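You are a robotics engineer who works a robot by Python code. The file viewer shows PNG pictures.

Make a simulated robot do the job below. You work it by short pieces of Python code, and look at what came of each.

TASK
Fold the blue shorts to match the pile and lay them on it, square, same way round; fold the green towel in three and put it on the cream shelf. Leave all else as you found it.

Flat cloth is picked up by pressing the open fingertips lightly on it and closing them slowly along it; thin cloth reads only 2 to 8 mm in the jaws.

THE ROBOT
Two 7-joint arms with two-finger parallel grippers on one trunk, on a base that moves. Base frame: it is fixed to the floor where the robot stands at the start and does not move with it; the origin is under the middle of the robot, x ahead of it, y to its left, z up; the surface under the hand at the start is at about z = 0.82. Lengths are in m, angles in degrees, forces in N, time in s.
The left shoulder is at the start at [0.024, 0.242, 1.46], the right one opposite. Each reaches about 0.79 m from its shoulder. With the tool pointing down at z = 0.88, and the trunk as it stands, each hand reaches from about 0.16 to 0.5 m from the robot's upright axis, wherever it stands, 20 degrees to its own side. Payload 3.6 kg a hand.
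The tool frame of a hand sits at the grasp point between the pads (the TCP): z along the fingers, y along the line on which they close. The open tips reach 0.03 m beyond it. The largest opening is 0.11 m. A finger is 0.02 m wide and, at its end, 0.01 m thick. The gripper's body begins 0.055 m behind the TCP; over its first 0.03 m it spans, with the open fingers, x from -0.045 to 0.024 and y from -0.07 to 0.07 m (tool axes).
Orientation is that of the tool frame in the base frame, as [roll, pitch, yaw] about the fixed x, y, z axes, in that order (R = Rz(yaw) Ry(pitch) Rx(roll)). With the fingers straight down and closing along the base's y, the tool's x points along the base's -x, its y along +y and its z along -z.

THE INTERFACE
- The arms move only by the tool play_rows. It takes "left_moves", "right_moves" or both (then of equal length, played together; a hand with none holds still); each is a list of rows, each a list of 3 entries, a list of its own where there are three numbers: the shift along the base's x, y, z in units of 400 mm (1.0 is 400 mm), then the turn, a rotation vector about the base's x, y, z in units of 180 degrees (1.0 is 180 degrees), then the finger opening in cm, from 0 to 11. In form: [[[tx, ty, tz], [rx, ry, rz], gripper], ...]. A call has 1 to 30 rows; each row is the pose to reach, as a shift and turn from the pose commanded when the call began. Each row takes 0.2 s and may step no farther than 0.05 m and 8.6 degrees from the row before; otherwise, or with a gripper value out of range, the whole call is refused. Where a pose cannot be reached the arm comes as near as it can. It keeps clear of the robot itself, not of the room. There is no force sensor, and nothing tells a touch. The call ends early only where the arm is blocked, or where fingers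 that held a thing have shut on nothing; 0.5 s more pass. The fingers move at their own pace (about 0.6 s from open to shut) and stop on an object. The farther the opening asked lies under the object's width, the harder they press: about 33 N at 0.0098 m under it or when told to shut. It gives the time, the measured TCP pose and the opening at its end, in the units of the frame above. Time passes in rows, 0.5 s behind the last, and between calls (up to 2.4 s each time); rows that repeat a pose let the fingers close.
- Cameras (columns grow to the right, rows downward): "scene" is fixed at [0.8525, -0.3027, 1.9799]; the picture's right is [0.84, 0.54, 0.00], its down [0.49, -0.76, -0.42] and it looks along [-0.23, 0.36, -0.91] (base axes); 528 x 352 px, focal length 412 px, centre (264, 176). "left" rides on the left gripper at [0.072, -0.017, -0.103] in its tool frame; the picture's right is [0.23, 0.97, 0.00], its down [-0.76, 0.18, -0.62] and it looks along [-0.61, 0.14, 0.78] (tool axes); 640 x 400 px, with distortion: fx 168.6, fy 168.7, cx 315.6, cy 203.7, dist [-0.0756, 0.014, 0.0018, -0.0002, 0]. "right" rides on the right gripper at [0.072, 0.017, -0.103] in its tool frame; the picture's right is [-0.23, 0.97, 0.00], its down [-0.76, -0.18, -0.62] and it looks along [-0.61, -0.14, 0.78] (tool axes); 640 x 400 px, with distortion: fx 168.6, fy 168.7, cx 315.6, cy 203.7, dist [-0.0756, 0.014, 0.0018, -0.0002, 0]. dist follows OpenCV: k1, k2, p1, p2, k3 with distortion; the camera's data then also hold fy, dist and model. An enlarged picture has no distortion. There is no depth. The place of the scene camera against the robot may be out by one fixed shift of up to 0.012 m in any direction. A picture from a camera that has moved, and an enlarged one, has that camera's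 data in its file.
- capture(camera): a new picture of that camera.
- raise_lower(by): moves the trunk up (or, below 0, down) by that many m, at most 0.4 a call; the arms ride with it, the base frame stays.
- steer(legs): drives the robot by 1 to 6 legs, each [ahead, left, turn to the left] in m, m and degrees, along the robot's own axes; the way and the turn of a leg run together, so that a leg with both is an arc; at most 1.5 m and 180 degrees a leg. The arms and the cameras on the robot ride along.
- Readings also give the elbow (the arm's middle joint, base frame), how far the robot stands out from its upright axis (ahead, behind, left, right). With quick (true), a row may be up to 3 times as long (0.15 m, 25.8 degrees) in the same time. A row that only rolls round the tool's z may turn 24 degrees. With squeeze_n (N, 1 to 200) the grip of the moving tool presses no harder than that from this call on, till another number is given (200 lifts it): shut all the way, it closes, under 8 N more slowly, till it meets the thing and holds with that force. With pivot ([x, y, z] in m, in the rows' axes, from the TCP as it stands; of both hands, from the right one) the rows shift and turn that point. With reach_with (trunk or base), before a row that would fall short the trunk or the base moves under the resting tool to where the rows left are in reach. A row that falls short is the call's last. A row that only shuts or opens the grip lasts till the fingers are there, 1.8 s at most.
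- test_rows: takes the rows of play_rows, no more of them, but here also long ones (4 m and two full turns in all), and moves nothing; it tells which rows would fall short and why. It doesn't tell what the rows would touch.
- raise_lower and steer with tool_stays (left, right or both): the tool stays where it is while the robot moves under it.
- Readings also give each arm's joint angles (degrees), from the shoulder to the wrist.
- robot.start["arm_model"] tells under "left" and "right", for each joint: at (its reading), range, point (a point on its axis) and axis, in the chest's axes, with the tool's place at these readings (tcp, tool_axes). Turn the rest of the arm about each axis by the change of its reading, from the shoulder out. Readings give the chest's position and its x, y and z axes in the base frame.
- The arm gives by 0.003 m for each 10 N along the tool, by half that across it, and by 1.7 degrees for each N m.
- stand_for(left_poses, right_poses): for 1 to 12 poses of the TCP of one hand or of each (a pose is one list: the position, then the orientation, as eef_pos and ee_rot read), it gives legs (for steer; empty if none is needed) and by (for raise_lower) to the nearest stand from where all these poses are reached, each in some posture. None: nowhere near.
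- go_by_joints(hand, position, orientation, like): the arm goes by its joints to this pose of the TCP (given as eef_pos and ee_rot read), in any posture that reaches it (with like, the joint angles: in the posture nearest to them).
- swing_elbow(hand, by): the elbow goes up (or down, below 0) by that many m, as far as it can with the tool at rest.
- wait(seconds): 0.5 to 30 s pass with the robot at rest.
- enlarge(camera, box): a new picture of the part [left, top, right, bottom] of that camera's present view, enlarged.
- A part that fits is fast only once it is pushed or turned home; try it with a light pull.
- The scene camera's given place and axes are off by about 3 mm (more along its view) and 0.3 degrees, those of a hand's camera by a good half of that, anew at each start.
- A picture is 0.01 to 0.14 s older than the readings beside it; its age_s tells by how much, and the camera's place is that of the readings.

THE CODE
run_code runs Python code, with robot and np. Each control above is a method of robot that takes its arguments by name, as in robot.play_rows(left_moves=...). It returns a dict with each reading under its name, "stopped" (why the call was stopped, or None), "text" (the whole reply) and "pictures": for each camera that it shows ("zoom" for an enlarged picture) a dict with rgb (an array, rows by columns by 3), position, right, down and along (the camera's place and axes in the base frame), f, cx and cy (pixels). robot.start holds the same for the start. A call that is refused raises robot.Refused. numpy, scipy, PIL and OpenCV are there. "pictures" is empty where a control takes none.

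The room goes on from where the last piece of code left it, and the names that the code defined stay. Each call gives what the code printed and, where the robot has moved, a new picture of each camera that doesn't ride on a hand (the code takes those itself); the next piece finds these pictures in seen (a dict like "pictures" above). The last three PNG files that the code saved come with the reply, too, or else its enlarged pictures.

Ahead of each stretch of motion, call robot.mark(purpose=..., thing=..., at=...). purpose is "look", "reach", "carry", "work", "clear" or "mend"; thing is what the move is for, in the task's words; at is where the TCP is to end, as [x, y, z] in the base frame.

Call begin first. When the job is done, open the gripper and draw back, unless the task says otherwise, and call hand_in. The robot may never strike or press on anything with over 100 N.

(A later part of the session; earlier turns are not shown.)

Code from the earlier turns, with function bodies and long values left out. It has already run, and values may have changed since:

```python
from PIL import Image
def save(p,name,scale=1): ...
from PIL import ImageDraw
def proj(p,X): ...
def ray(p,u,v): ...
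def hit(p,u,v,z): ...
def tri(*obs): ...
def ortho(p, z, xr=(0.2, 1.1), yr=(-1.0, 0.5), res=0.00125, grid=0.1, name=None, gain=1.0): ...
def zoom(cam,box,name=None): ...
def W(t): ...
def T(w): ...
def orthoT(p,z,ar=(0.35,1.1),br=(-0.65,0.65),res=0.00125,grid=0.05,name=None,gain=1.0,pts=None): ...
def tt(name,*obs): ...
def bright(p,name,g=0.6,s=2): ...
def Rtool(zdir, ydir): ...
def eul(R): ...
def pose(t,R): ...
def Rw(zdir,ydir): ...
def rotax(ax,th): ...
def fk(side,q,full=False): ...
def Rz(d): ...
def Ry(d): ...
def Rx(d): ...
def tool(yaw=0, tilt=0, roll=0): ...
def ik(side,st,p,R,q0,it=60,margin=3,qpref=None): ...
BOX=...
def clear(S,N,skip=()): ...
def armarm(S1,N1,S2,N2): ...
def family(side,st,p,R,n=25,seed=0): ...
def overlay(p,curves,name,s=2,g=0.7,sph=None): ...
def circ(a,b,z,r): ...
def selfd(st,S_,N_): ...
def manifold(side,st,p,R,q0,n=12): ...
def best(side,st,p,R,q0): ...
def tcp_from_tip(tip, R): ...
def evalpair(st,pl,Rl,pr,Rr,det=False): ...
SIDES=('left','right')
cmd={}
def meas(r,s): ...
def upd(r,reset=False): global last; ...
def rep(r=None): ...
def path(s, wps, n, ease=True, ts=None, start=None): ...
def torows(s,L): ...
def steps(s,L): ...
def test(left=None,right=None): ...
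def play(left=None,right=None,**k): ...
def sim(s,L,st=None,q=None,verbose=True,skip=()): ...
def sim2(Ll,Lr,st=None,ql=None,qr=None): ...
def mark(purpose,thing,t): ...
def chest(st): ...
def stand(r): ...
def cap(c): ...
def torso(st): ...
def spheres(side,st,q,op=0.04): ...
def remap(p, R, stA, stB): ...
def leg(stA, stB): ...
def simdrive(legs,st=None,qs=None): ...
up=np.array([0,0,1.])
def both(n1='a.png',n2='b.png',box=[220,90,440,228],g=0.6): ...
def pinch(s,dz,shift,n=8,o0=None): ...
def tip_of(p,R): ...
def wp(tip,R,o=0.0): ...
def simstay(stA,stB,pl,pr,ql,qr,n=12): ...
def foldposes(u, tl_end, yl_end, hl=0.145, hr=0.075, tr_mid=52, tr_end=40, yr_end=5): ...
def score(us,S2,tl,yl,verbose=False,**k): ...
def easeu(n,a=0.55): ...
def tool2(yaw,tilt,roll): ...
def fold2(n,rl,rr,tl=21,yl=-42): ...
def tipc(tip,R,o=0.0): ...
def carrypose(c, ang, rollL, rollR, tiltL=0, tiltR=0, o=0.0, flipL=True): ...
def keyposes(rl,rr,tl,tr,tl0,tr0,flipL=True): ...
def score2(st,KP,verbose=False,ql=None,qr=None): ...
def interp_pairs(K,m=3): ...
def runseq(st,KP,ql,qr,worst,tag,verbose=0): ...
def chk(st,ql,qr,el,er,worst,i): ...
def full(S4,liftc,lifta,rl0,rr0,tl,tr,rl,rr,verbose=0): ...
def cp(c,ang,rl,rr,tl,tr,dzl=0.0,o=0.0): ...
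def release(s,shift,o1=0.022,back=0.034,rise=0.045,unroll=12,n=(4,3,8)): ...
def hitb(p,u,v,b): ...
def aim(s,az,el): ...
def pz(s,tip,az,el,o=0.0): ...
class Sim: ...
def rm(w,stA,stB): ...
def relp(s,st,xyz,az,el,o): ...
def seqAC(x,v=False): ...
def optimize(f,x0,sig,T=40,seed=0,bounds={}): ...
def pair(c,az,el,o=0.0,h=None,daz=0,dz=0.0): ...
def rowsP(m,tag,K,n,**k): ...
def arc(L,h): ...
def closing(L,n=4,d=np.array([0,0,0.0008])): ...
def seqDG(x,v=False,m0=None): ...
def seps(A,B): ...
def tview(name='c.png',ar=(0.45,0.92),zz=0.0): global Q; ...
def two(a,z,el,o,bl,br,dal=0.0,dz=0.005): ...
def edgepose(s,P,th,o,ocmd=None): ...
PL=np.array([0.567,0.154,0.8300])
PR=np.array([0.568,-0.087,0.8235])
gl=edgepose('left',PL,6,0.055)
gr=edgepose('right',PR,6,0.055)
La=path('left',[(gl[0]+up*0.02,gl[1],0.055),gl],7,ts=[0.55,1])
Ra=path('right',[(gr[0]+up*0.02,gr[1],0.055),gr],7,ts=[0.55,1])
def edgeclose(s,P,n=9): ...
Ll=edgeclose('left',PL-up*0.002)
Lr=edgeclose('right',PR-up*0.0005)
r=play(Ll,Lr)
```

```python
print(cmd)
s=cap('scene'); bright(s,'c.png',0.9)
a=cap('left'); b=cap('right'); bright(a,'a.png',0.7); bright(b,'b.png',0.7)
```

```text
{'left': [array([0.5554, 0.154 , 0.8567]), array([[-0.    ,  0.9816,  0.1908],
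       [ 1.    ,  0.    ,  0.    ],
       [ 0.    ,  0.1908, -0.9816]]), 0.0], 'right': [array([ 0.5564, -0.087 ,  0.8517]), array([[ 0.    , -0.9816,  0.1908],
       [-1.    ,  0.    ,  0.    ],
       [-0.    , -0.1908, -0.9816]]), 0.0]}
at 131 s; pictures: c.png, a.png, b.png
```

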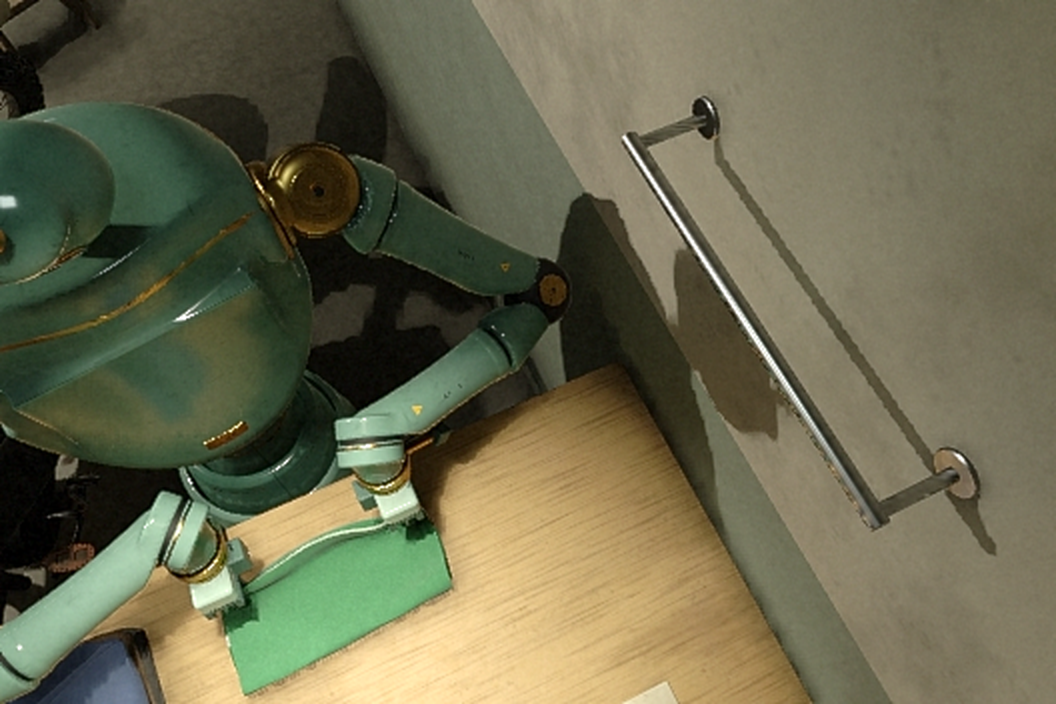

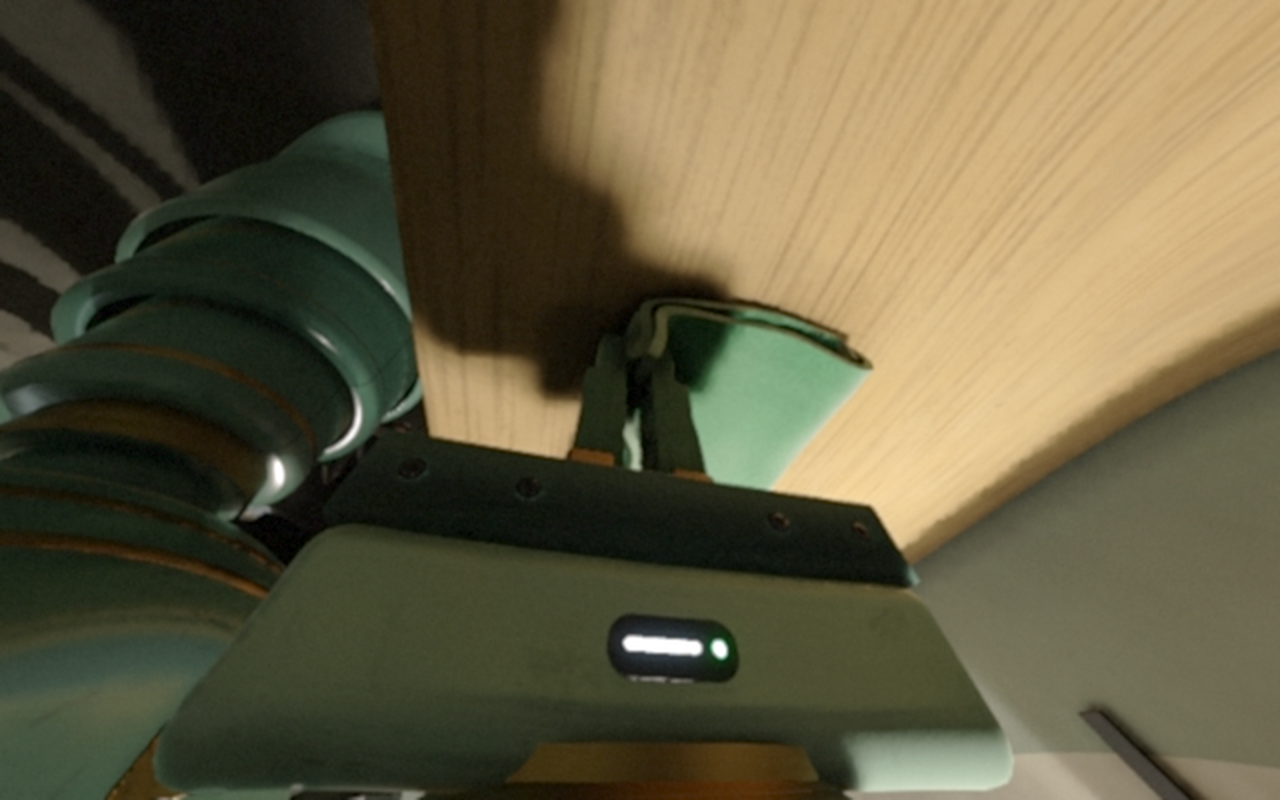

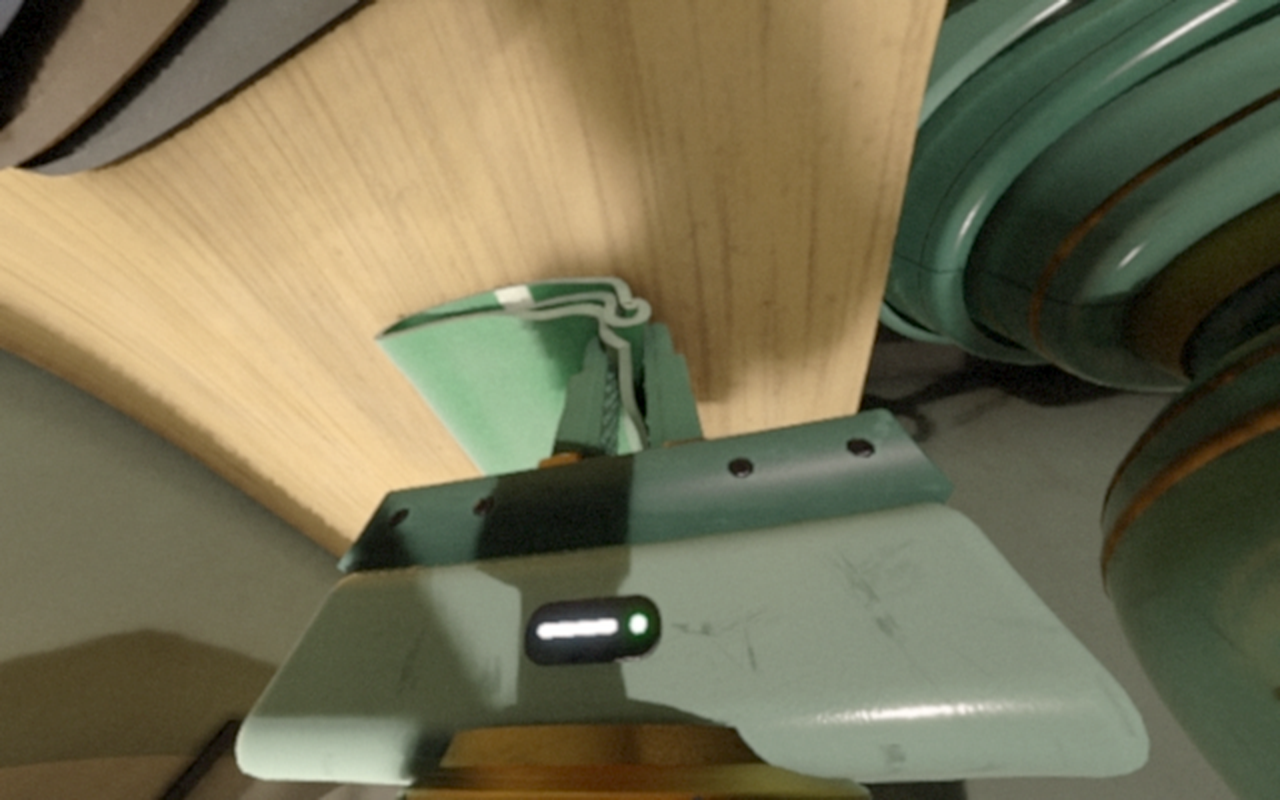

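```python
H=0.1205
stA=stand(last); stB=(0.285,-0.02,0.0,stA[3],stA[4])
def PP(a,b,z,el,o=0.0,az=0,dz=0.005): return pair([a,b,z],az,el,o,h=H,dz=dz)
cb=0.06
endB=PP(0.83,cb,1.33,-20)
endA=[(*remap(p,R,stA,stB),o) for p,R,o in endB]
print([e[0]+0.03*e[1][:,2] for e in endA])
w1=PP(0.615,0.036,0.915,-72); w2=PP(0.69,0.05,1.08,-50,az=3)
L1=path('left',[w1[0],w2[0],endA[0]],16); R1=path('right',[w1[1],w2[1],endA[1]],16)
print(steps('left',L1),steps('right',R1),seps(L1,R1))
A,B=sim2(L1,R1)
ql,qr=A[-1][0],B[-1][0]
lg=leg(stA,stB); print(lg); simdrive([lg],stA,{'left':ql,'right':qr})
for elend in(-45,-55,-65,-72):
    print('--- el',elend)
    ws=[PP(0.96,cb,1.335,-15),PP(1.07,cb,1.30,-15),PP(1.04,cb,1.235,-35 if elend<-50 else -28),PP(0.98,cb,1.17,elend)]
    L2=path('left',[w[0] for w in ws],24,start=list(endB[0])); R2=path('right',[w[1] for w in ws],24,start=list(endB[1]))
    A2,B2=sim2(L2,R2,stB,ql,qr)
```

```text
[array([0.7389, 0.2237, 1.335 ]), array([ 0.7695, -0.0154,  1.33  ])]
(np.float64(0.0414), np.float64(5.4)) (np.float64(0.042), np.float64(5.3)) [0.241, 0.241, 0.241, 0.241, 0.241, 0.241, 0.241, 0.241, 0.241, 0.241, 0.241, 0.241, 0.241, 0.241, 0.241, 0.241]
left maxerr 0.0 q end [ 100.   40.  -47.  121.   90. -128.   12.] elbow [0.4836 0.4186 1.2303] {'wall': (0.071, 'upper', 7)}
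right maxerr 0.0 q end [ 115.   18.  -68.  109.   90. -132.   33.] elbow [ 0.6141 -0.307   1.3009] {'pile': (0.073, 'cam', 0), 'self': (0.076, 'wrist', 0)}
arm-arm (0.12492981033914533, 'wrist', 'wrist') 5
[0.0626645157205177, 0.0205008704699433, -7.300000000000001]
end [ 0.285 -0.02  -0.     1.202  7.695] {('left', 'wall'): (0.079, 'upper', 1)}
--- el -45
left maxerr 0.0002 q end [  89.   26.  -49.   81.   78. -110.  -17.] elbow [0.6397 0.339  1.1738] {'back': (0.072, 'finger', 13), 'shelf': (0.006, 'finger', 23)}
right maxerr 0.0002 q end [ 100.    8.  -68.   68.   78. -104.   -4.] elbow [ 0.6624 -0.2771  1.2227] {'back': (0.072, 'finger', 13), 'shelf': (0.001, 'finger', 23)}
arm-arm (0.12506186276681866, 'wrist', 'wrist') 0
--- el -55
left maxerr 0.0 q end [  94.   21.  -48.   69.   87. -119.  -18.] elbow [0.6502 0.3126 1.1974] {'back': (0.073, 'finger', 12), 'shelf': (0.008, 'finger', 23)}
right maxerr 0.0 q end [ 103.    2.  -64.   53.   87. -109.  -11.] elbow [ 0.6607 -0.2452  1.239 ] {'back': (0.073, 'finger', 12), 'shelf': (0.003, 'finger', 23)}
arm-arm (0.12506181516717169, 'wrist', 'wrist') 0
--- el -65
left maxerr 0.0002 q end [  99.   14.  -47.   51.   93. -126.  -21.] elbow [0.6573 0.2778 1.2276] {'back': (0.073, 'finger', 10), 'shelf': (0.01, 'finger', 23)}
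right maxerr 0.0001 q end [ 109.   -9.  -59.   26.   90. -111.  -23.] elbow [ 0.6461 -0.1877  1.2715] {'back': (0.073, 'finger', 10), 'shelf': (0.005, 'finger', 23)}
arm-arm (0.12506178898820472, 'wrist', 'wrist') 0
--- el -72
left maxerr 0.0 q end [ 105.    7.  -46.   32.   93. -127.  -29.] elbow [0.657  0.24   1.2607] {'back': (0.072, 'finger', 10), 'shelf': (0.011, 'finger', 23)}
right maxerr 0.0219 q end [ 113.  -17.  -28.    6.   61. -110.  -34.] elbow [ 0.6272 -0.1575  1.3026] {'back': (0.072, 'finger', 10), 'shelf': (0.006, 'finger', 23)}
arm-arm (0.12506178422533787, 'wrist', 'wrist') 0
at 131 s; pictures: none, as the robot has not moved
```

```python
r=test(L1,R1)
if 'every row' in r['text']:
    mark('carry','green towel',endA[1][0])
    r=play(L1,R1)
    a=cap('left'); b=cap('right'); bright(a,'a.png',0.7); bright(b,'b.png',0.7)
    s=zoom('scene',[100,170,373,352]); bright(s,'c.png',0.9)
```

```text
steps L (np.float64(0.0414), np.float64(5.4))
steps R (np.float64(0.042), np.float64(5.3))
every row is in reach
t 134.7 stopped None stand [ 0.224 -0.044  7.3    1.2    7.874] chest x [0.9031, -0.4069, -0.137] out [0.55, 0.3, 0.5, 0.38]
  left p [0.7105 0.2205 1.3461] err [-0.4  0.4  0.8] ang 0.3 open 0.0078 q [101.4, 39.9, -47.0, 121.2, 92.6, -129.6, 13.4] elbow [0.4865 0.4205 1.233 ] {}
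  right p [ 0.7414 -0.0178  1.3406] err [-0.2  1.1  0.3] ang 0.2 open 0.0118 q [116.4, 18.0, -68.5, 109.8, 92.5, -132.6, 34.5] elbow [ 0.6181 -0.3061  1.3039] {}
at 136 s; pictures: scene, a.png, b.png, c.png
```

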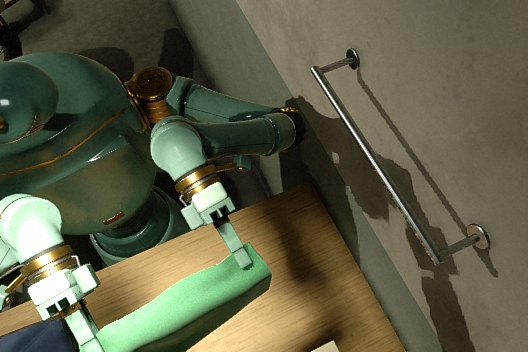

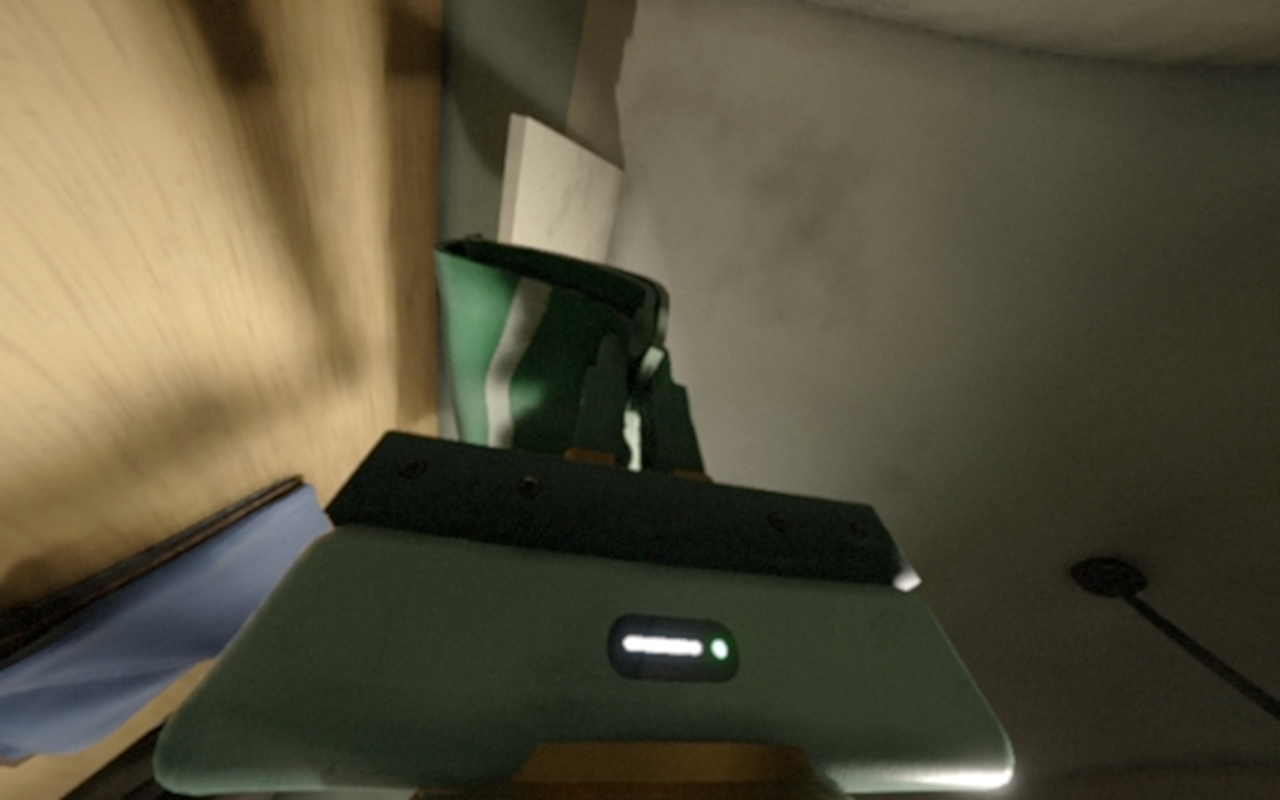

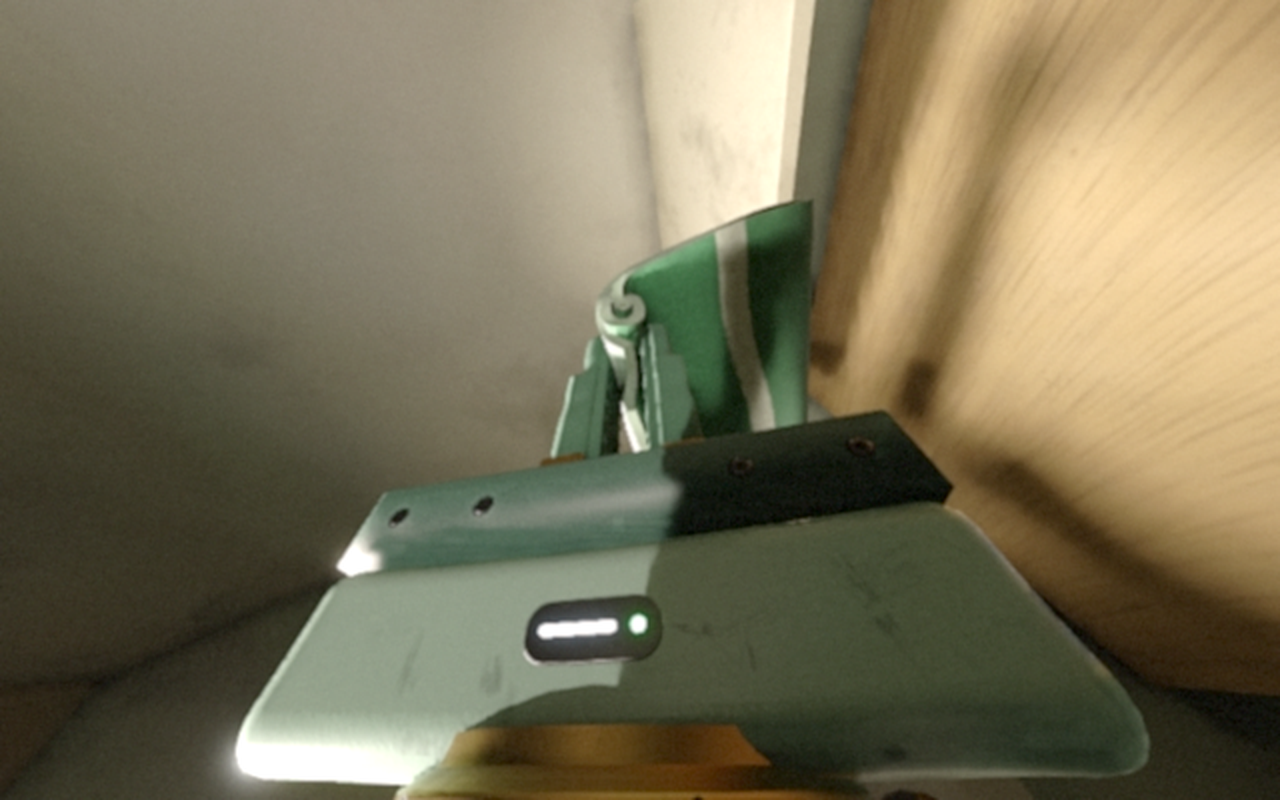

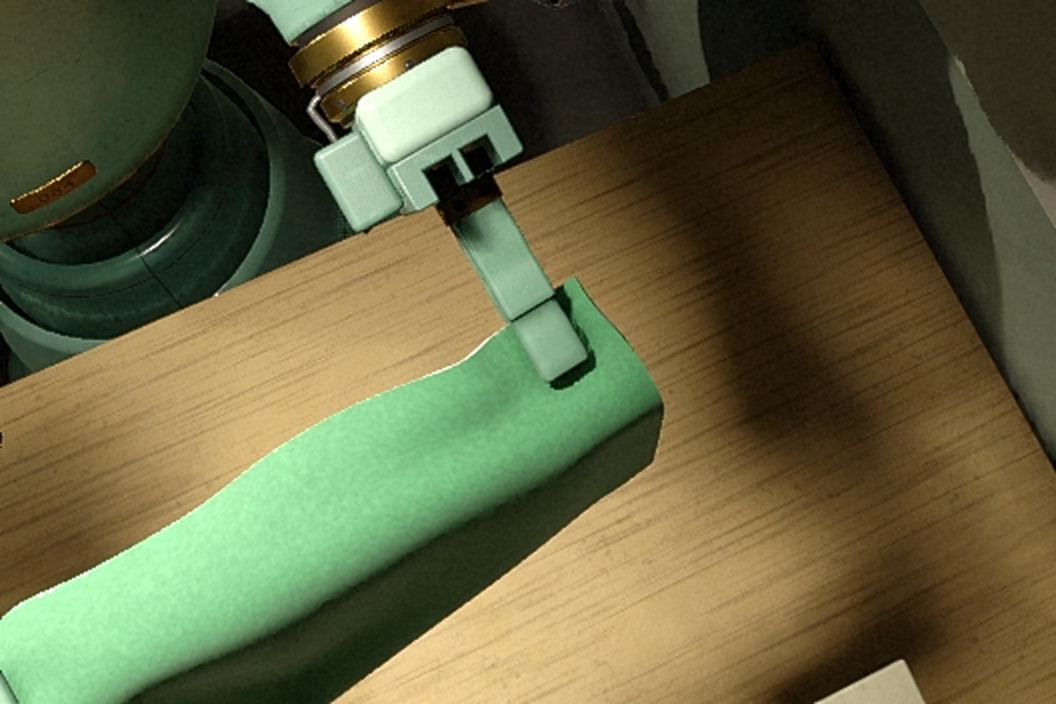

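```python
def overlay(p,segs,name,g=0.7,sc=2):
    im=(255*(p['rgb']/255.)**g).astype(np.uint8); I=Image.fromarray(im).resize((im.shape[1]*sc,im.shape[0]*sc),Image.BICUBIC); D=ImageDraw.Draw(I)
    for A_,B_,col in segs:
        pts=np.linspace(A_,B_,40); uv=proj(p,W(pts))*sc
        for u in uv:
            if np.all(np.isfinite(u)): D.ellipse([u[0]-1,u[1]-1,u[0]+1,u[1]+1],fill=col)
    I.save(name)
def shelfsegs(z=1.155,a0=0.895,a1=1.145,b0=-0.175,b1=0.33):
    c=[[a0,b0,z],[a0,b1,z],[a1,b1,z],[a1,b0,z]]
    return [(np.array(c[i]),np.array(c[(i+1)%4]),(255,0,0)) for i in range(4)]
overlay(a,shelfsegs(),'a.png'); overlay(b,shelfsegs(),'b.png')
# hanging corners: intersect with planes at towel ends
def hitplane(p,u,v,P0,n):
    o=T(p['position']); d=T(ray(p,u,v)); return o+d*((P0-o)@n)/(d@n)
e=Rz(7.3)@np.array([0,1,0.])
tl=cmd['left'][0]+0.03*cmd['left'][1][:,2]; tr=cmd['right'][0]+0.03*cmd['right'][1][:,2]
print(tl,tr)
for d in(0.025,0.03,0.035): print(hitplane(a,437/2,247/2,tl+e*d,e)-tl,hitplane(b,810/2,200/2,tr-e*d,e)-tr)
print(tt([(a,437/2,247/2),(s,654/2,462/2)]) if False else '')
print(s['rgb'].shape)
```

```text
[0.7389 0.2237 1.335 ] [ 0.7695 -0.0154  1.33  ]
[-0.0248  0.022  -0.0844] [ 0.0544 -0.0182 -0.1433]
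[-0.0367  0.0255 -0.0725] [ 0.0357 -0.0257 -0.1247]
[-0.0486  0.0291 -0.0606] [ 0.0171 -0.0331 -0.1062]

(352, 528, 3)
at 136 s; pictures: a.png, b.png
```

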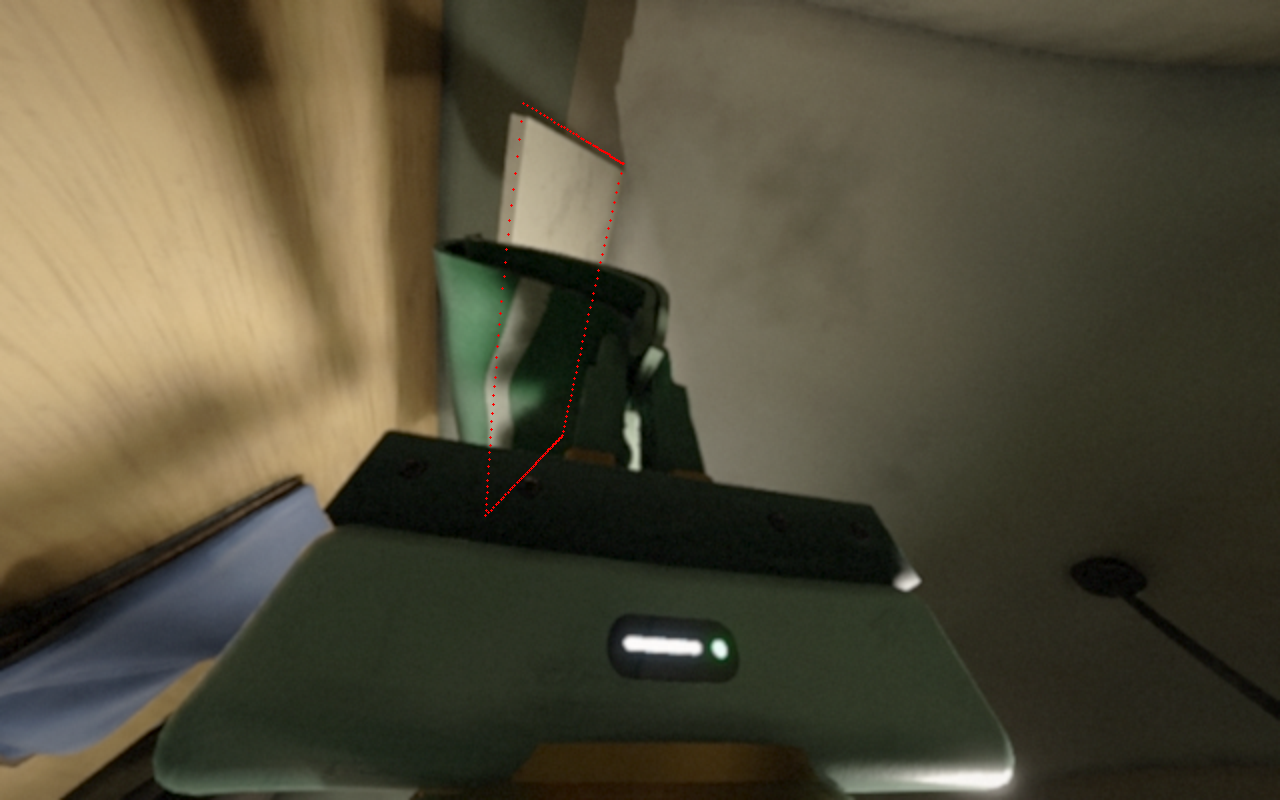

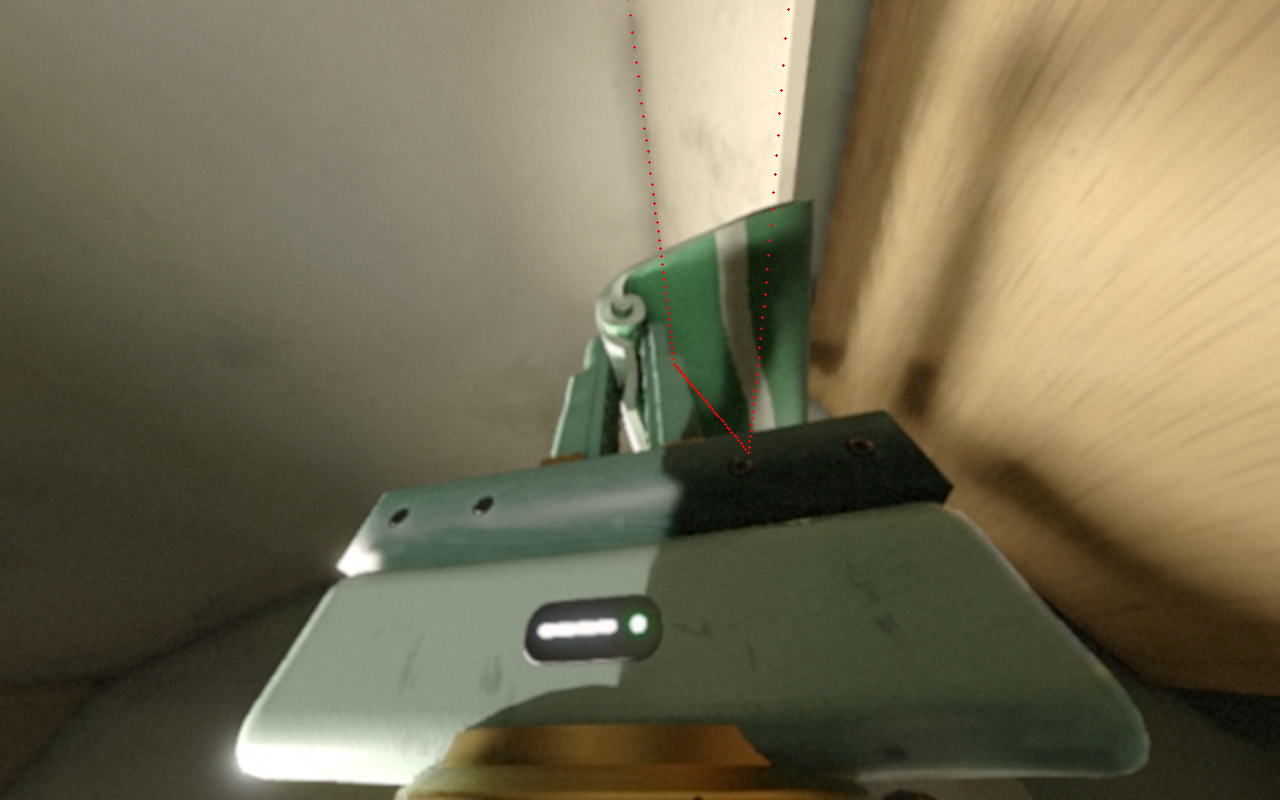

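```python
stA=stand(last); stB=(0.285,-0.02,0.0,stA[3],stA[4]); lg=leg(stA,stB); print(lg); simdrive([lg])
mark('carry','green towel',endB[1][0])
r=robot.steer(legs=[lg]); upd(r,True)
for s_ in SIDES: cmd[s_][2]=0.0
rep(r); print(r['text'][:400])
a=cap('left'); b=cap('right'); overlay(a,shelfsegs(),'a.png'); overlay(b,shelfsegs(),'b.png')
```

```text
[0.06271172579614492, 0.02041263925495706, -7.300000000000001]
end [ 0.285 -0.02  -0.     1.2    7.874] {('left', 'wall'): (0.079, 'upper', 0)}
t 137.6 stopped None stand [ 0.287 -0.018  0.3    1.2    7.834] chest x [0.8451, -0.517, -0.1363] out [0.55, 0.33, 0.5, 0.38]
  left p [0.7998 0.1819 1.3459] err [0. 0. 0.] ang 0.0 open 0.0078 q [101.3, 39.9, -47.0, 121.4, 92.4, -129.5, 13.5] elbow [0.6032 0.4084 1.232 ] {}
  right p [ 0.8003 -0.0581  1.3408] err [0. 0. 0.] ang 0.0 open 0.0118 q [116.3, 18.0, -68.5, 109.9, 92.4, -132.6, 34.5] elbow [ 0.6431 -0.3297  1.304 ] {}
time: 137.6
left_eef_pos: [0.7756, -0.2669, 1.3459]
left_ee_rot: [110.2, 0.2, 58.2]
left_opening: 0.0078
left_joint angles: [101.3, 39.9, -47.0, 121.4, 92.4, -129.5, 13.5]
left_elbow: [0.7279, 0.0292, 1.232]
right_eef_pos: [0.6495, -0.4711, 1.3408]
right_ee_rot: [-110.0, -0.1, -121.5]
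right_opening: 0.0118
right_joint angles: [116.3, 18.0, -68.5, 109.9, 92.4, -132.6, 34.5]
right_elbow: [0.3728, -0
at 138 s; pictures: scene, a.png, b.png
```

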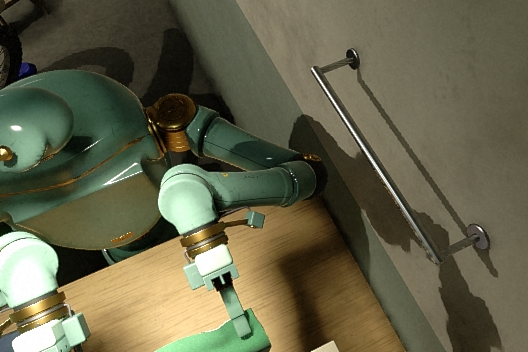

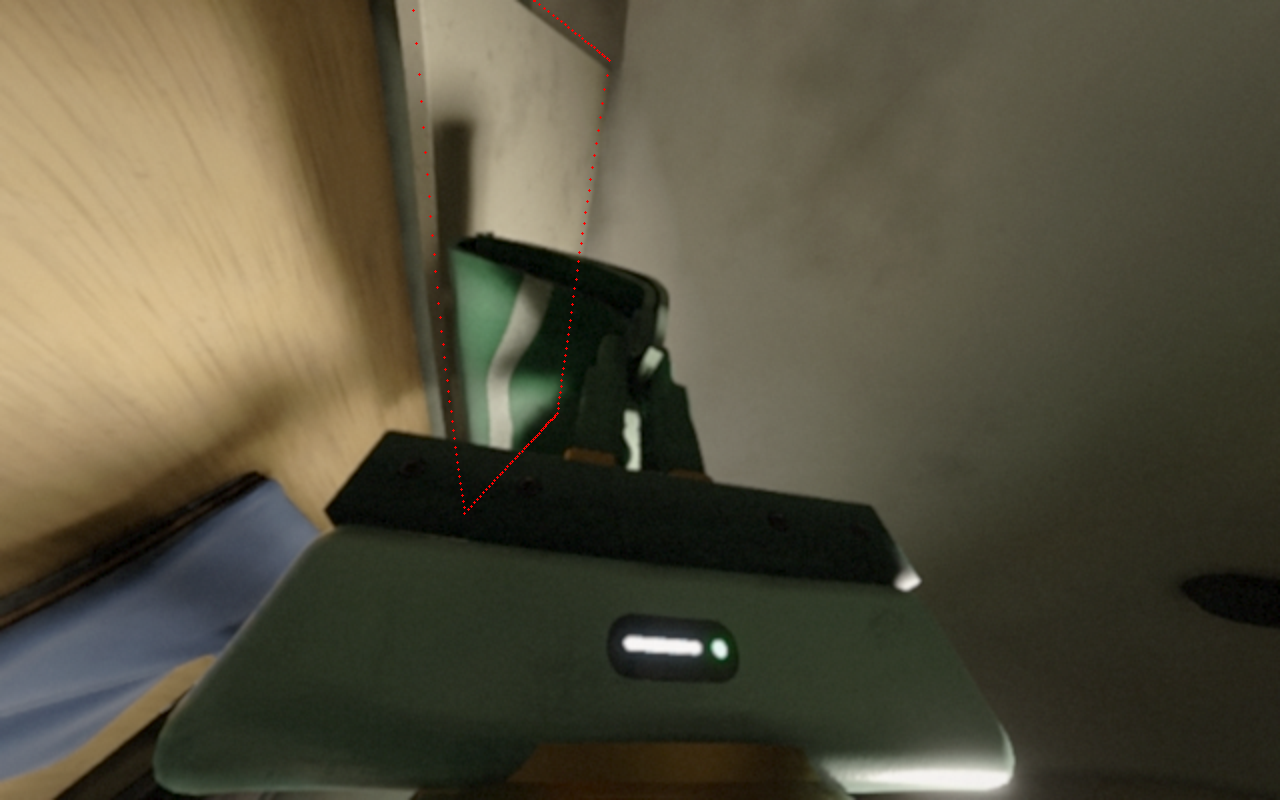

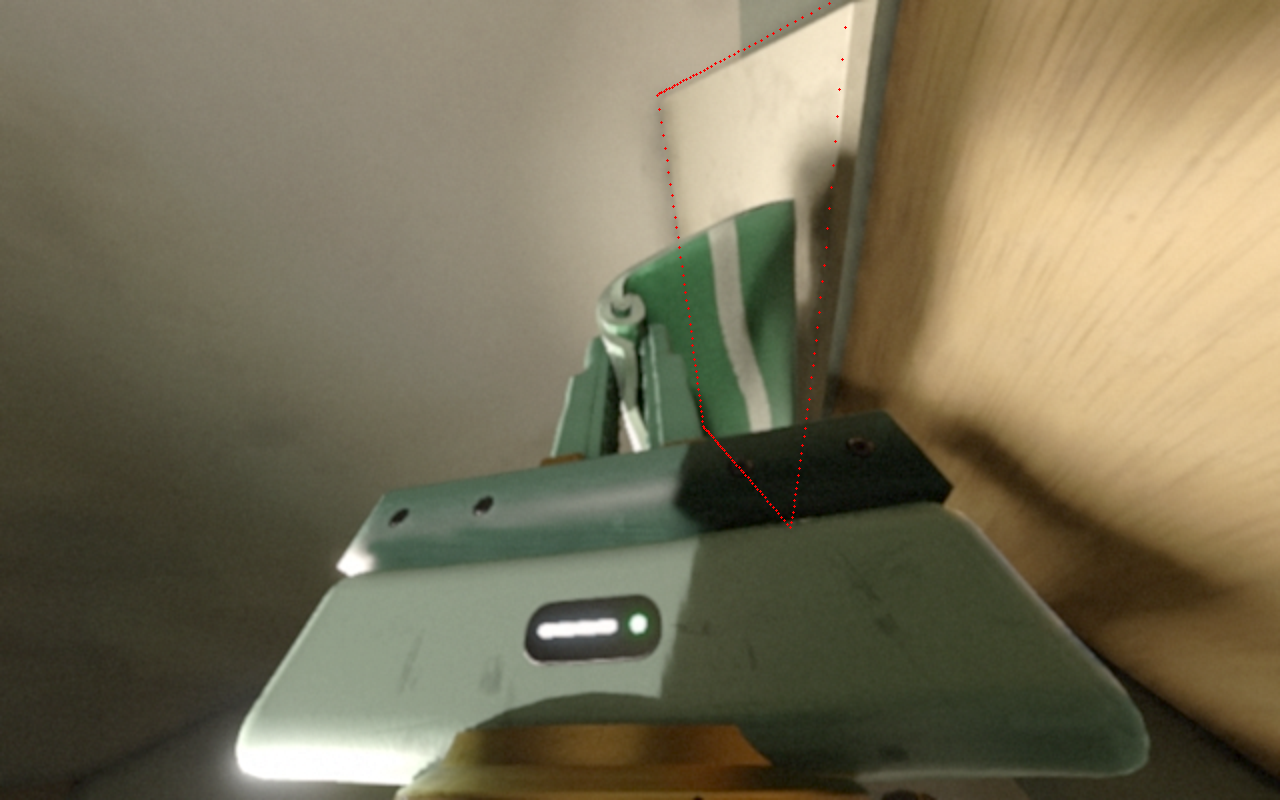

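```python
cb=0.062
ws=[PP(0.96,cb,1.328,-18),PP(1.068,cb,1.295,-18),PP(1.048,cb,1.248,-28),PP(1.01,cb,1.203,-44),PP(0.975,cb,1.167,-60)]
ts=np.array([4.5,11.5,15,18.5,23])/23
L2=path('left',[w[0] for w in ws],23,ts=ts,ease=False); R2=path('right',[w[1] for w in ws],23,ts=ts,ease=False)
print(np.round([x[0]+0.03*x[1][:,2] for x in R2],3)); print(seps(L2,R2))
A,B=sim2(L2,R2); r=test(L2,R2)
```

```text
[[ 0.862 -0.058  1.331]
 [ 0.894 -0.058  1.33 ]
 [ 0.924 -0.058  1.329]
 [ 0.949 -0.058  1.329]
 [ 0.97  -0.058  1.327]
 [ 0.992 -0.058  1.325]
 [ 1.013 -0.058  1.321]
 [ 1.032 -0.058  1.317]
 [ 1.048 -0.058  1.311]
 [ 1.06  -0.058  1.305]
 [ 1.067 -0.058  1.299]
 [ 1.067 -0.058  1.29 ]
 [ 1.063 -0.058  1.277]
 [ 1.056 -0.058  1.262]
 [ 1.048 -0.058  1.248]
 [ 1.038 -0.058  1.234]
 [ 1.027 -0.058  1.221]
 [ 1.015 -0.058  1.208]
 [ 1.006 -0.058  1.198]
 [ 0.997 -0.058  1.189]
 [ 0.989 -0.058  1.181]
 [ 0.982 -0.058  1.173]
 [ 0.975 -0.058  1.167]]
[0.24, 0.241, 0.241, 0.241, 0.241, 0.241, 0.241, 0.241, 0.241, 0.241, 0.241, 0.241, 0.241, 0.241, 0.241, 0.241, 0.241, 0.241, 0.241, 0.241, 0.241, 0.241, 0.241]
left maxerr 0.0002 q end [  95.   18.  -47.   64.   92. -125.  -17.] elbow [0.6545 0.3031 1.2045] {'back': (0.074, 'finger', 11), 'shelf': (0.006, 'finger', 22)}
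right maxerr 0.0001 q end [ 104.   -0.  -61.   48.   91. -114.  -11.] elbow [ 0.6627 -0.2311  1.2432] {'back': (0.074, 'finger', 11), 'shelf': (0.001, 'finger', 22)}
arm-arm (0.12506029524095974, 'wrist', 'wrist') 11
steps L (np.float64(0.034), np.float64(4.6))
steps R (np.float64(0.0339), np.float64(4.6))
every row is in reach
at 139 s; pictures: scene
```

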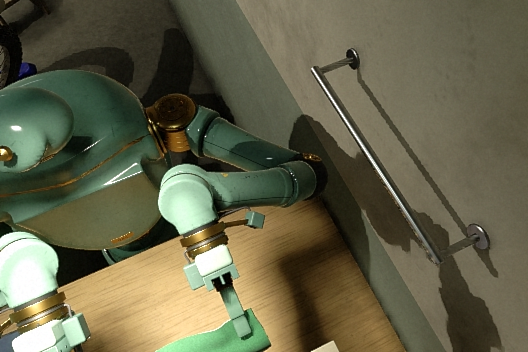

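```python
mark('carry','green towel',R2[-1][0])
r=play(L2,R2)
a=cap('left'); b=cap('right'); overlay(a,shelfsegs(),'a.png'); overlay(b,shelfsegs(z=1.151),'b.png')
```

```text
t 144.0 stopped None stand [ 0.287 -0.018  0.3    1.202  7.735] chest x [0.8452, -0.5172, -0.1346] out [0.7, 0.33, 0.4, 0.31]
  left p [0.9601 0.1815 1.2018] err [ 0.1 -1.   3.8] ang 0.8 open 0.0078 q [95.8, 19.2, -48.6, 65.0, 92.5, -123.7, -16.5] elbow [0.6545 0.3068 1.2077] {'shelf': (0.009, 'finger')}
  right p [ 0.9598 -0.0579  1.1932] err [-0.2  0.6  0.2] ang 0.4 open 0.0104 q [103.3, 0.6, -62.0, 50.0, 91.1, -113.9, -9.9] elbow [ 0.665  -0.2359  1.2431] {'shelf': (-0.0, 'finger')}
at 144 s; pictures: scene, a.png, b.png
```

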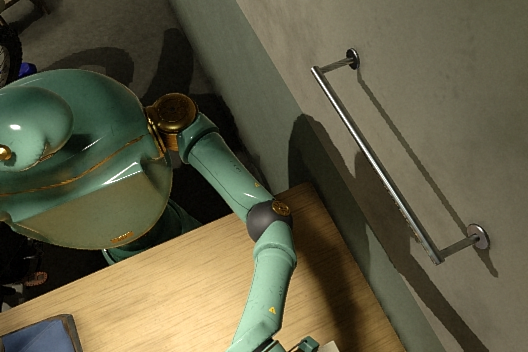

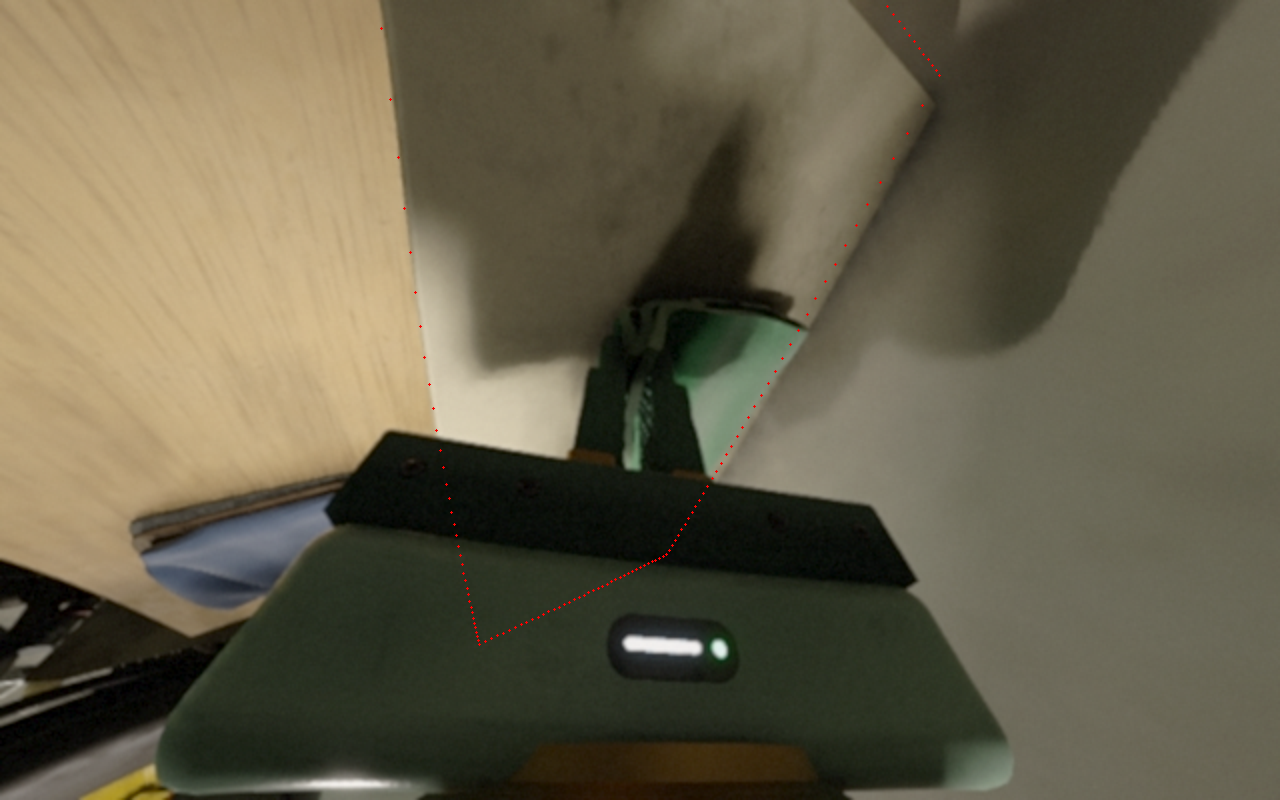

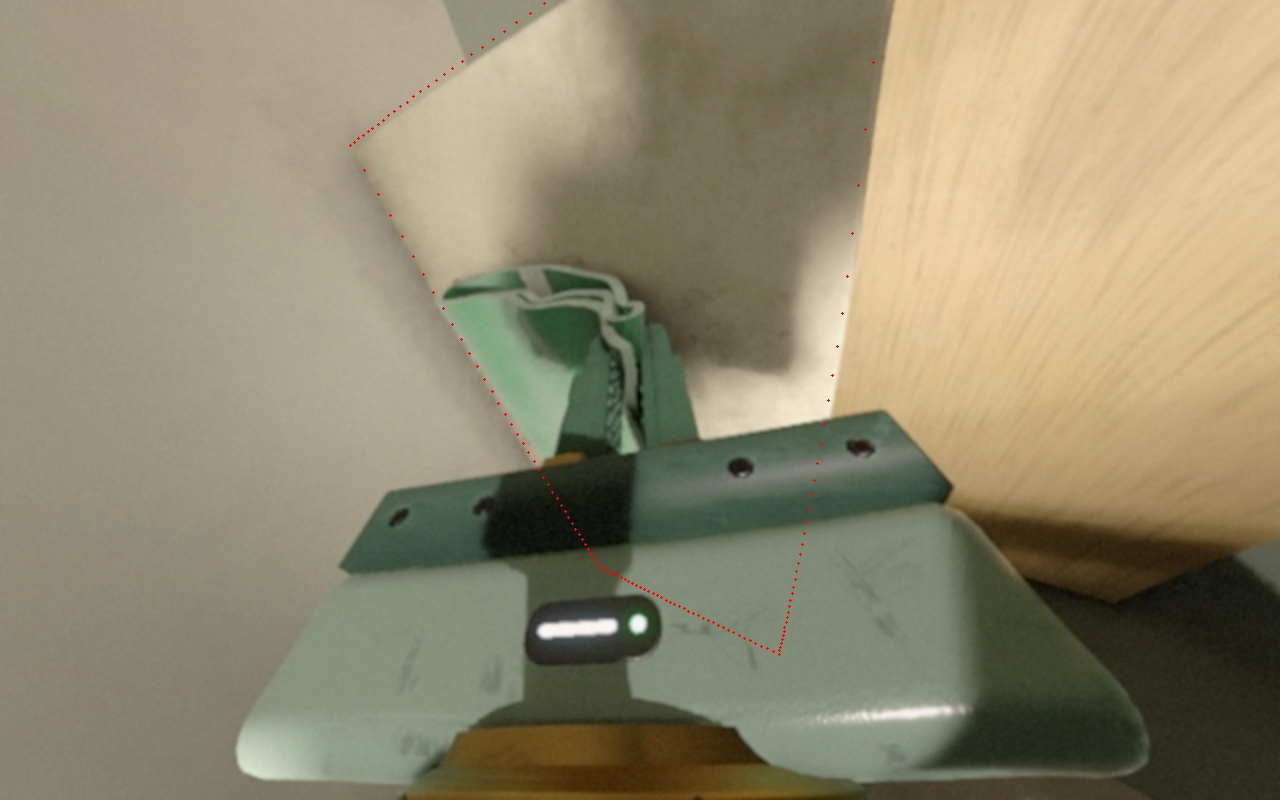

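```python
a=zoom('left',[270,110,430,250]); b=zoom('right',[205,100,365,240]); bright(a,'a.png',0.5); bright(b,'b.png',0.8)
print(a['position'],b['position'])
```

```text
[ 0.8919 -0.2547  1.2815] [ 0.6898 -0.5818  1.2736]
at 144 s; pictures: a.png, b.png
```

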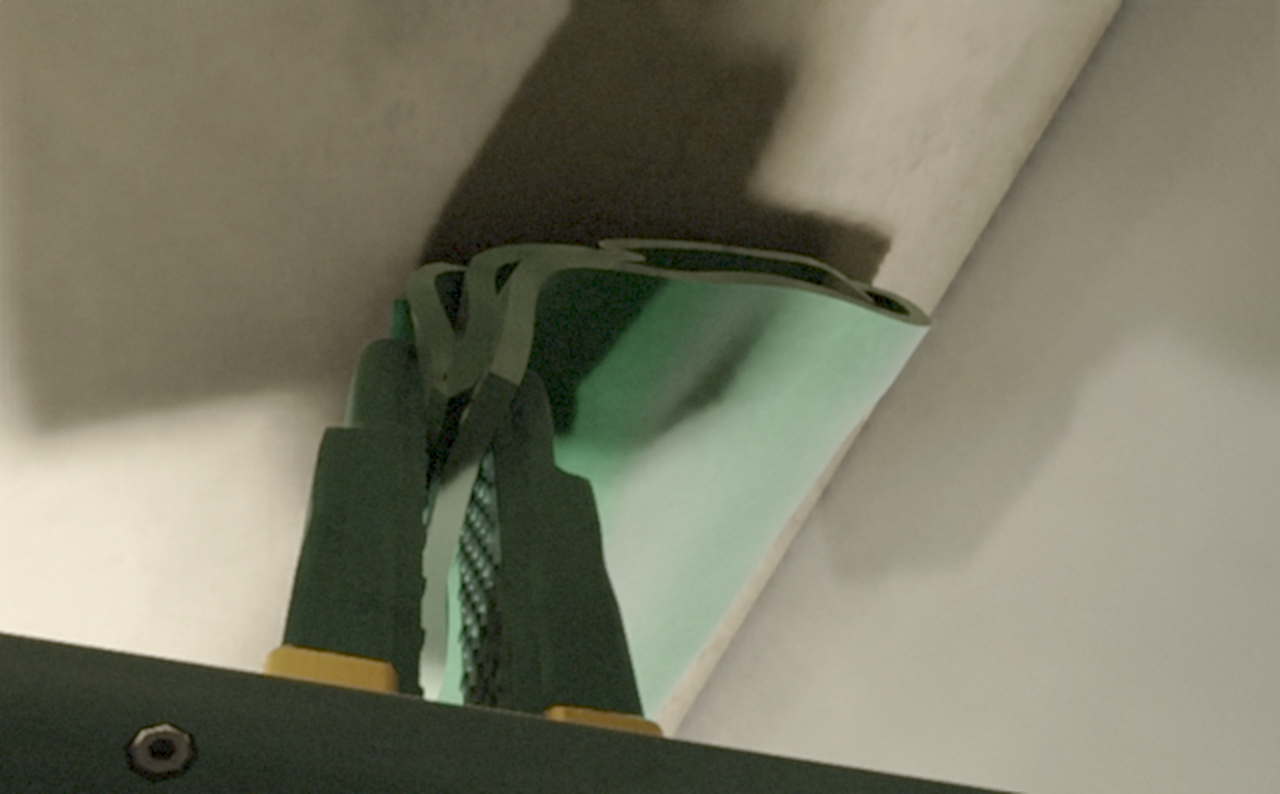

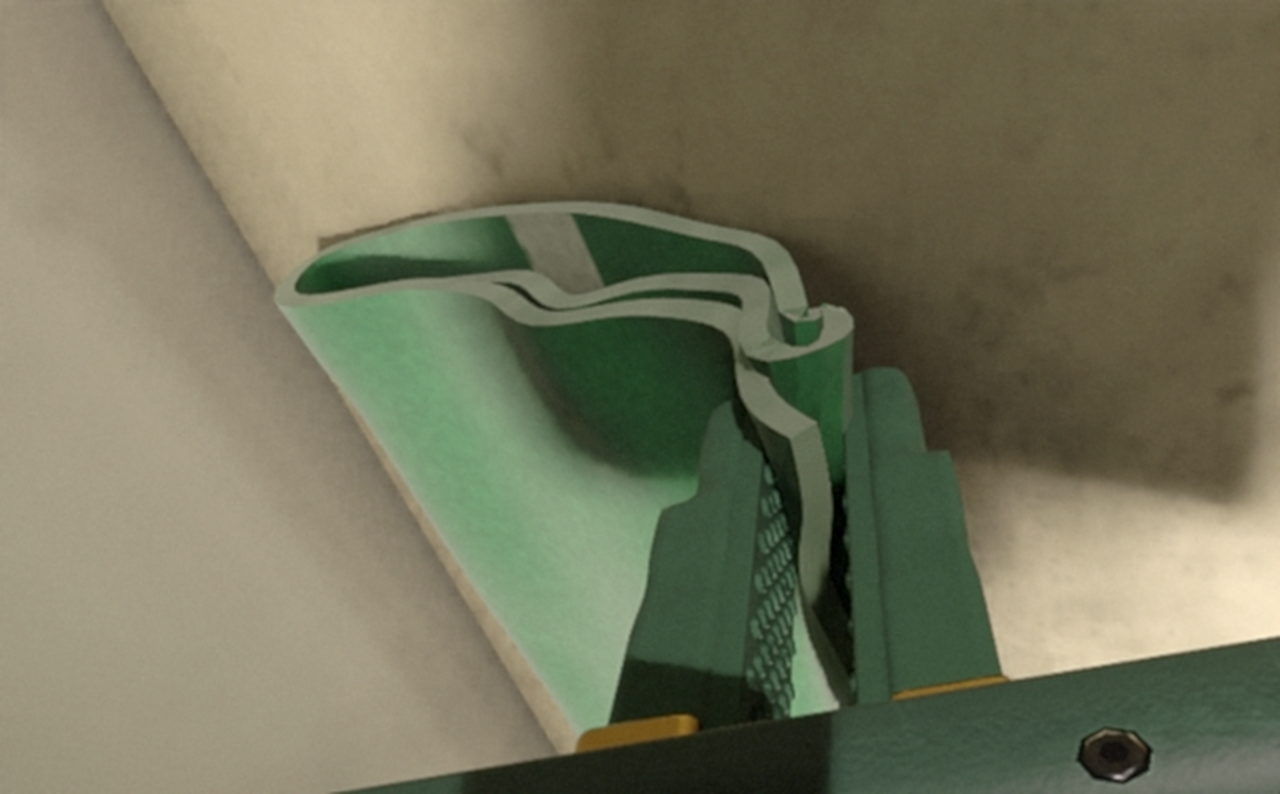

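```python
print(a['rgb'].shape,b['rgb'].shape)
sa=1280/a['rgb'].shape[1]; sb=1280/b['rgb'].shape[1]
eb=np.array([0,1.,0])
print('left')
for nm,(u,v) in dict(far=(928,322),bot=(700,243),top=(700,278),hook=(412,272),V=(445,395),shadowfar=(890,240)).items():
    print(nm,[np.round(hitplane(a,u/sa,v/sa,np.array([0,bb,0]),eb),3) for bb in(0.205,0.21)],T(hit(a,u/sa,v/sa,1.16)))
print('right')
for nm,(u,v) in dict(far=(278,297),bot=(560,205),hump=(500,283),dip=(545,322),hook=(850,315),shadowfar=(320,238)).items():
    print(nm,[np.round(hitplane(b,u/sb,v/sb,np.array([0,bb,0]),eb),3) for bb in(-0.085,-0.09)],T(hit(b,u/sb,v/sb,1.155)))
print('wall',T(hit(a,930/sa,315/sa,1.158)),T(hit(b,278/sb,290/sb,1.151)))
```

```text
(397, 640, 3) (397, 640, 3)
left
far [array([1.055, 0.205, 1.204]), array([1.039, 0.21 , 1.212])] [1.1492 0.1771 1.16  ]
bot [array([1.028, 0.205, 1.172]), array([1.014, 0.21 , 1.183])] [1.0429 0.1996 1.16  ]
top [array([1.014, 0.205, 1.186]), array([1.002, 0.21 , 1.196])] [1.0474 0.1919 1.16  ]
hook [array([0.96 , 0.205, 1.182]), array([0.953, 0.21 , 1.192])] [0.9755 0.1942 1.16  ]
V [array([0.948, 0.205, 1.212]), array([0.942, 0.21 , 1.219])] [0.9893 0.1687 1.16  ]
shadowfar [array([1.091, 0.205, 1.17 ]), array([1.071, 0.21 , 1.181])] [1.109  0.2007 1.16  ]
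right
far [array([ 1.113, -0.085,  1.168]), array([ 1.089, -0.09 ,  1.179])] [ 1.14   -0.0794  1.155 ]
bot [array([ 1.067, -0.085,  1.119]), array([ 1.048, -0.09 ,  1.136])] [ 1.0268 -0.0957  1.155 ]
hump [array([ 1.042, -0.085,  1.163]), array([ 1.026, -0.09 ,  1.175])] [ 1.0525 -0.0817  1.155 ]
dip [array([ 1.014, -0.085,  1.179]), array([ 1.   , -0.09 ,  1.189])] [ 1.0442 -0.0733  1.155 ]
hook [array([ 0.957, -0.085,  1.176]), array([ 0.95 , -0.09 ,  1.187])] [ 0.9712 -0.075   1.155 ]
shadowfar [array([ 1.153, -0.085,  1.13 ]), array([ 1.124, -0.09 ,  1.145])] [ 1.1069 -0.0931  1.155 ]
wall [1.1522 0.1781 1.158 ] [ 1.1462 -0.0796  1.151 ]
at 144 s; pictures: none, as the robot has not moved
```

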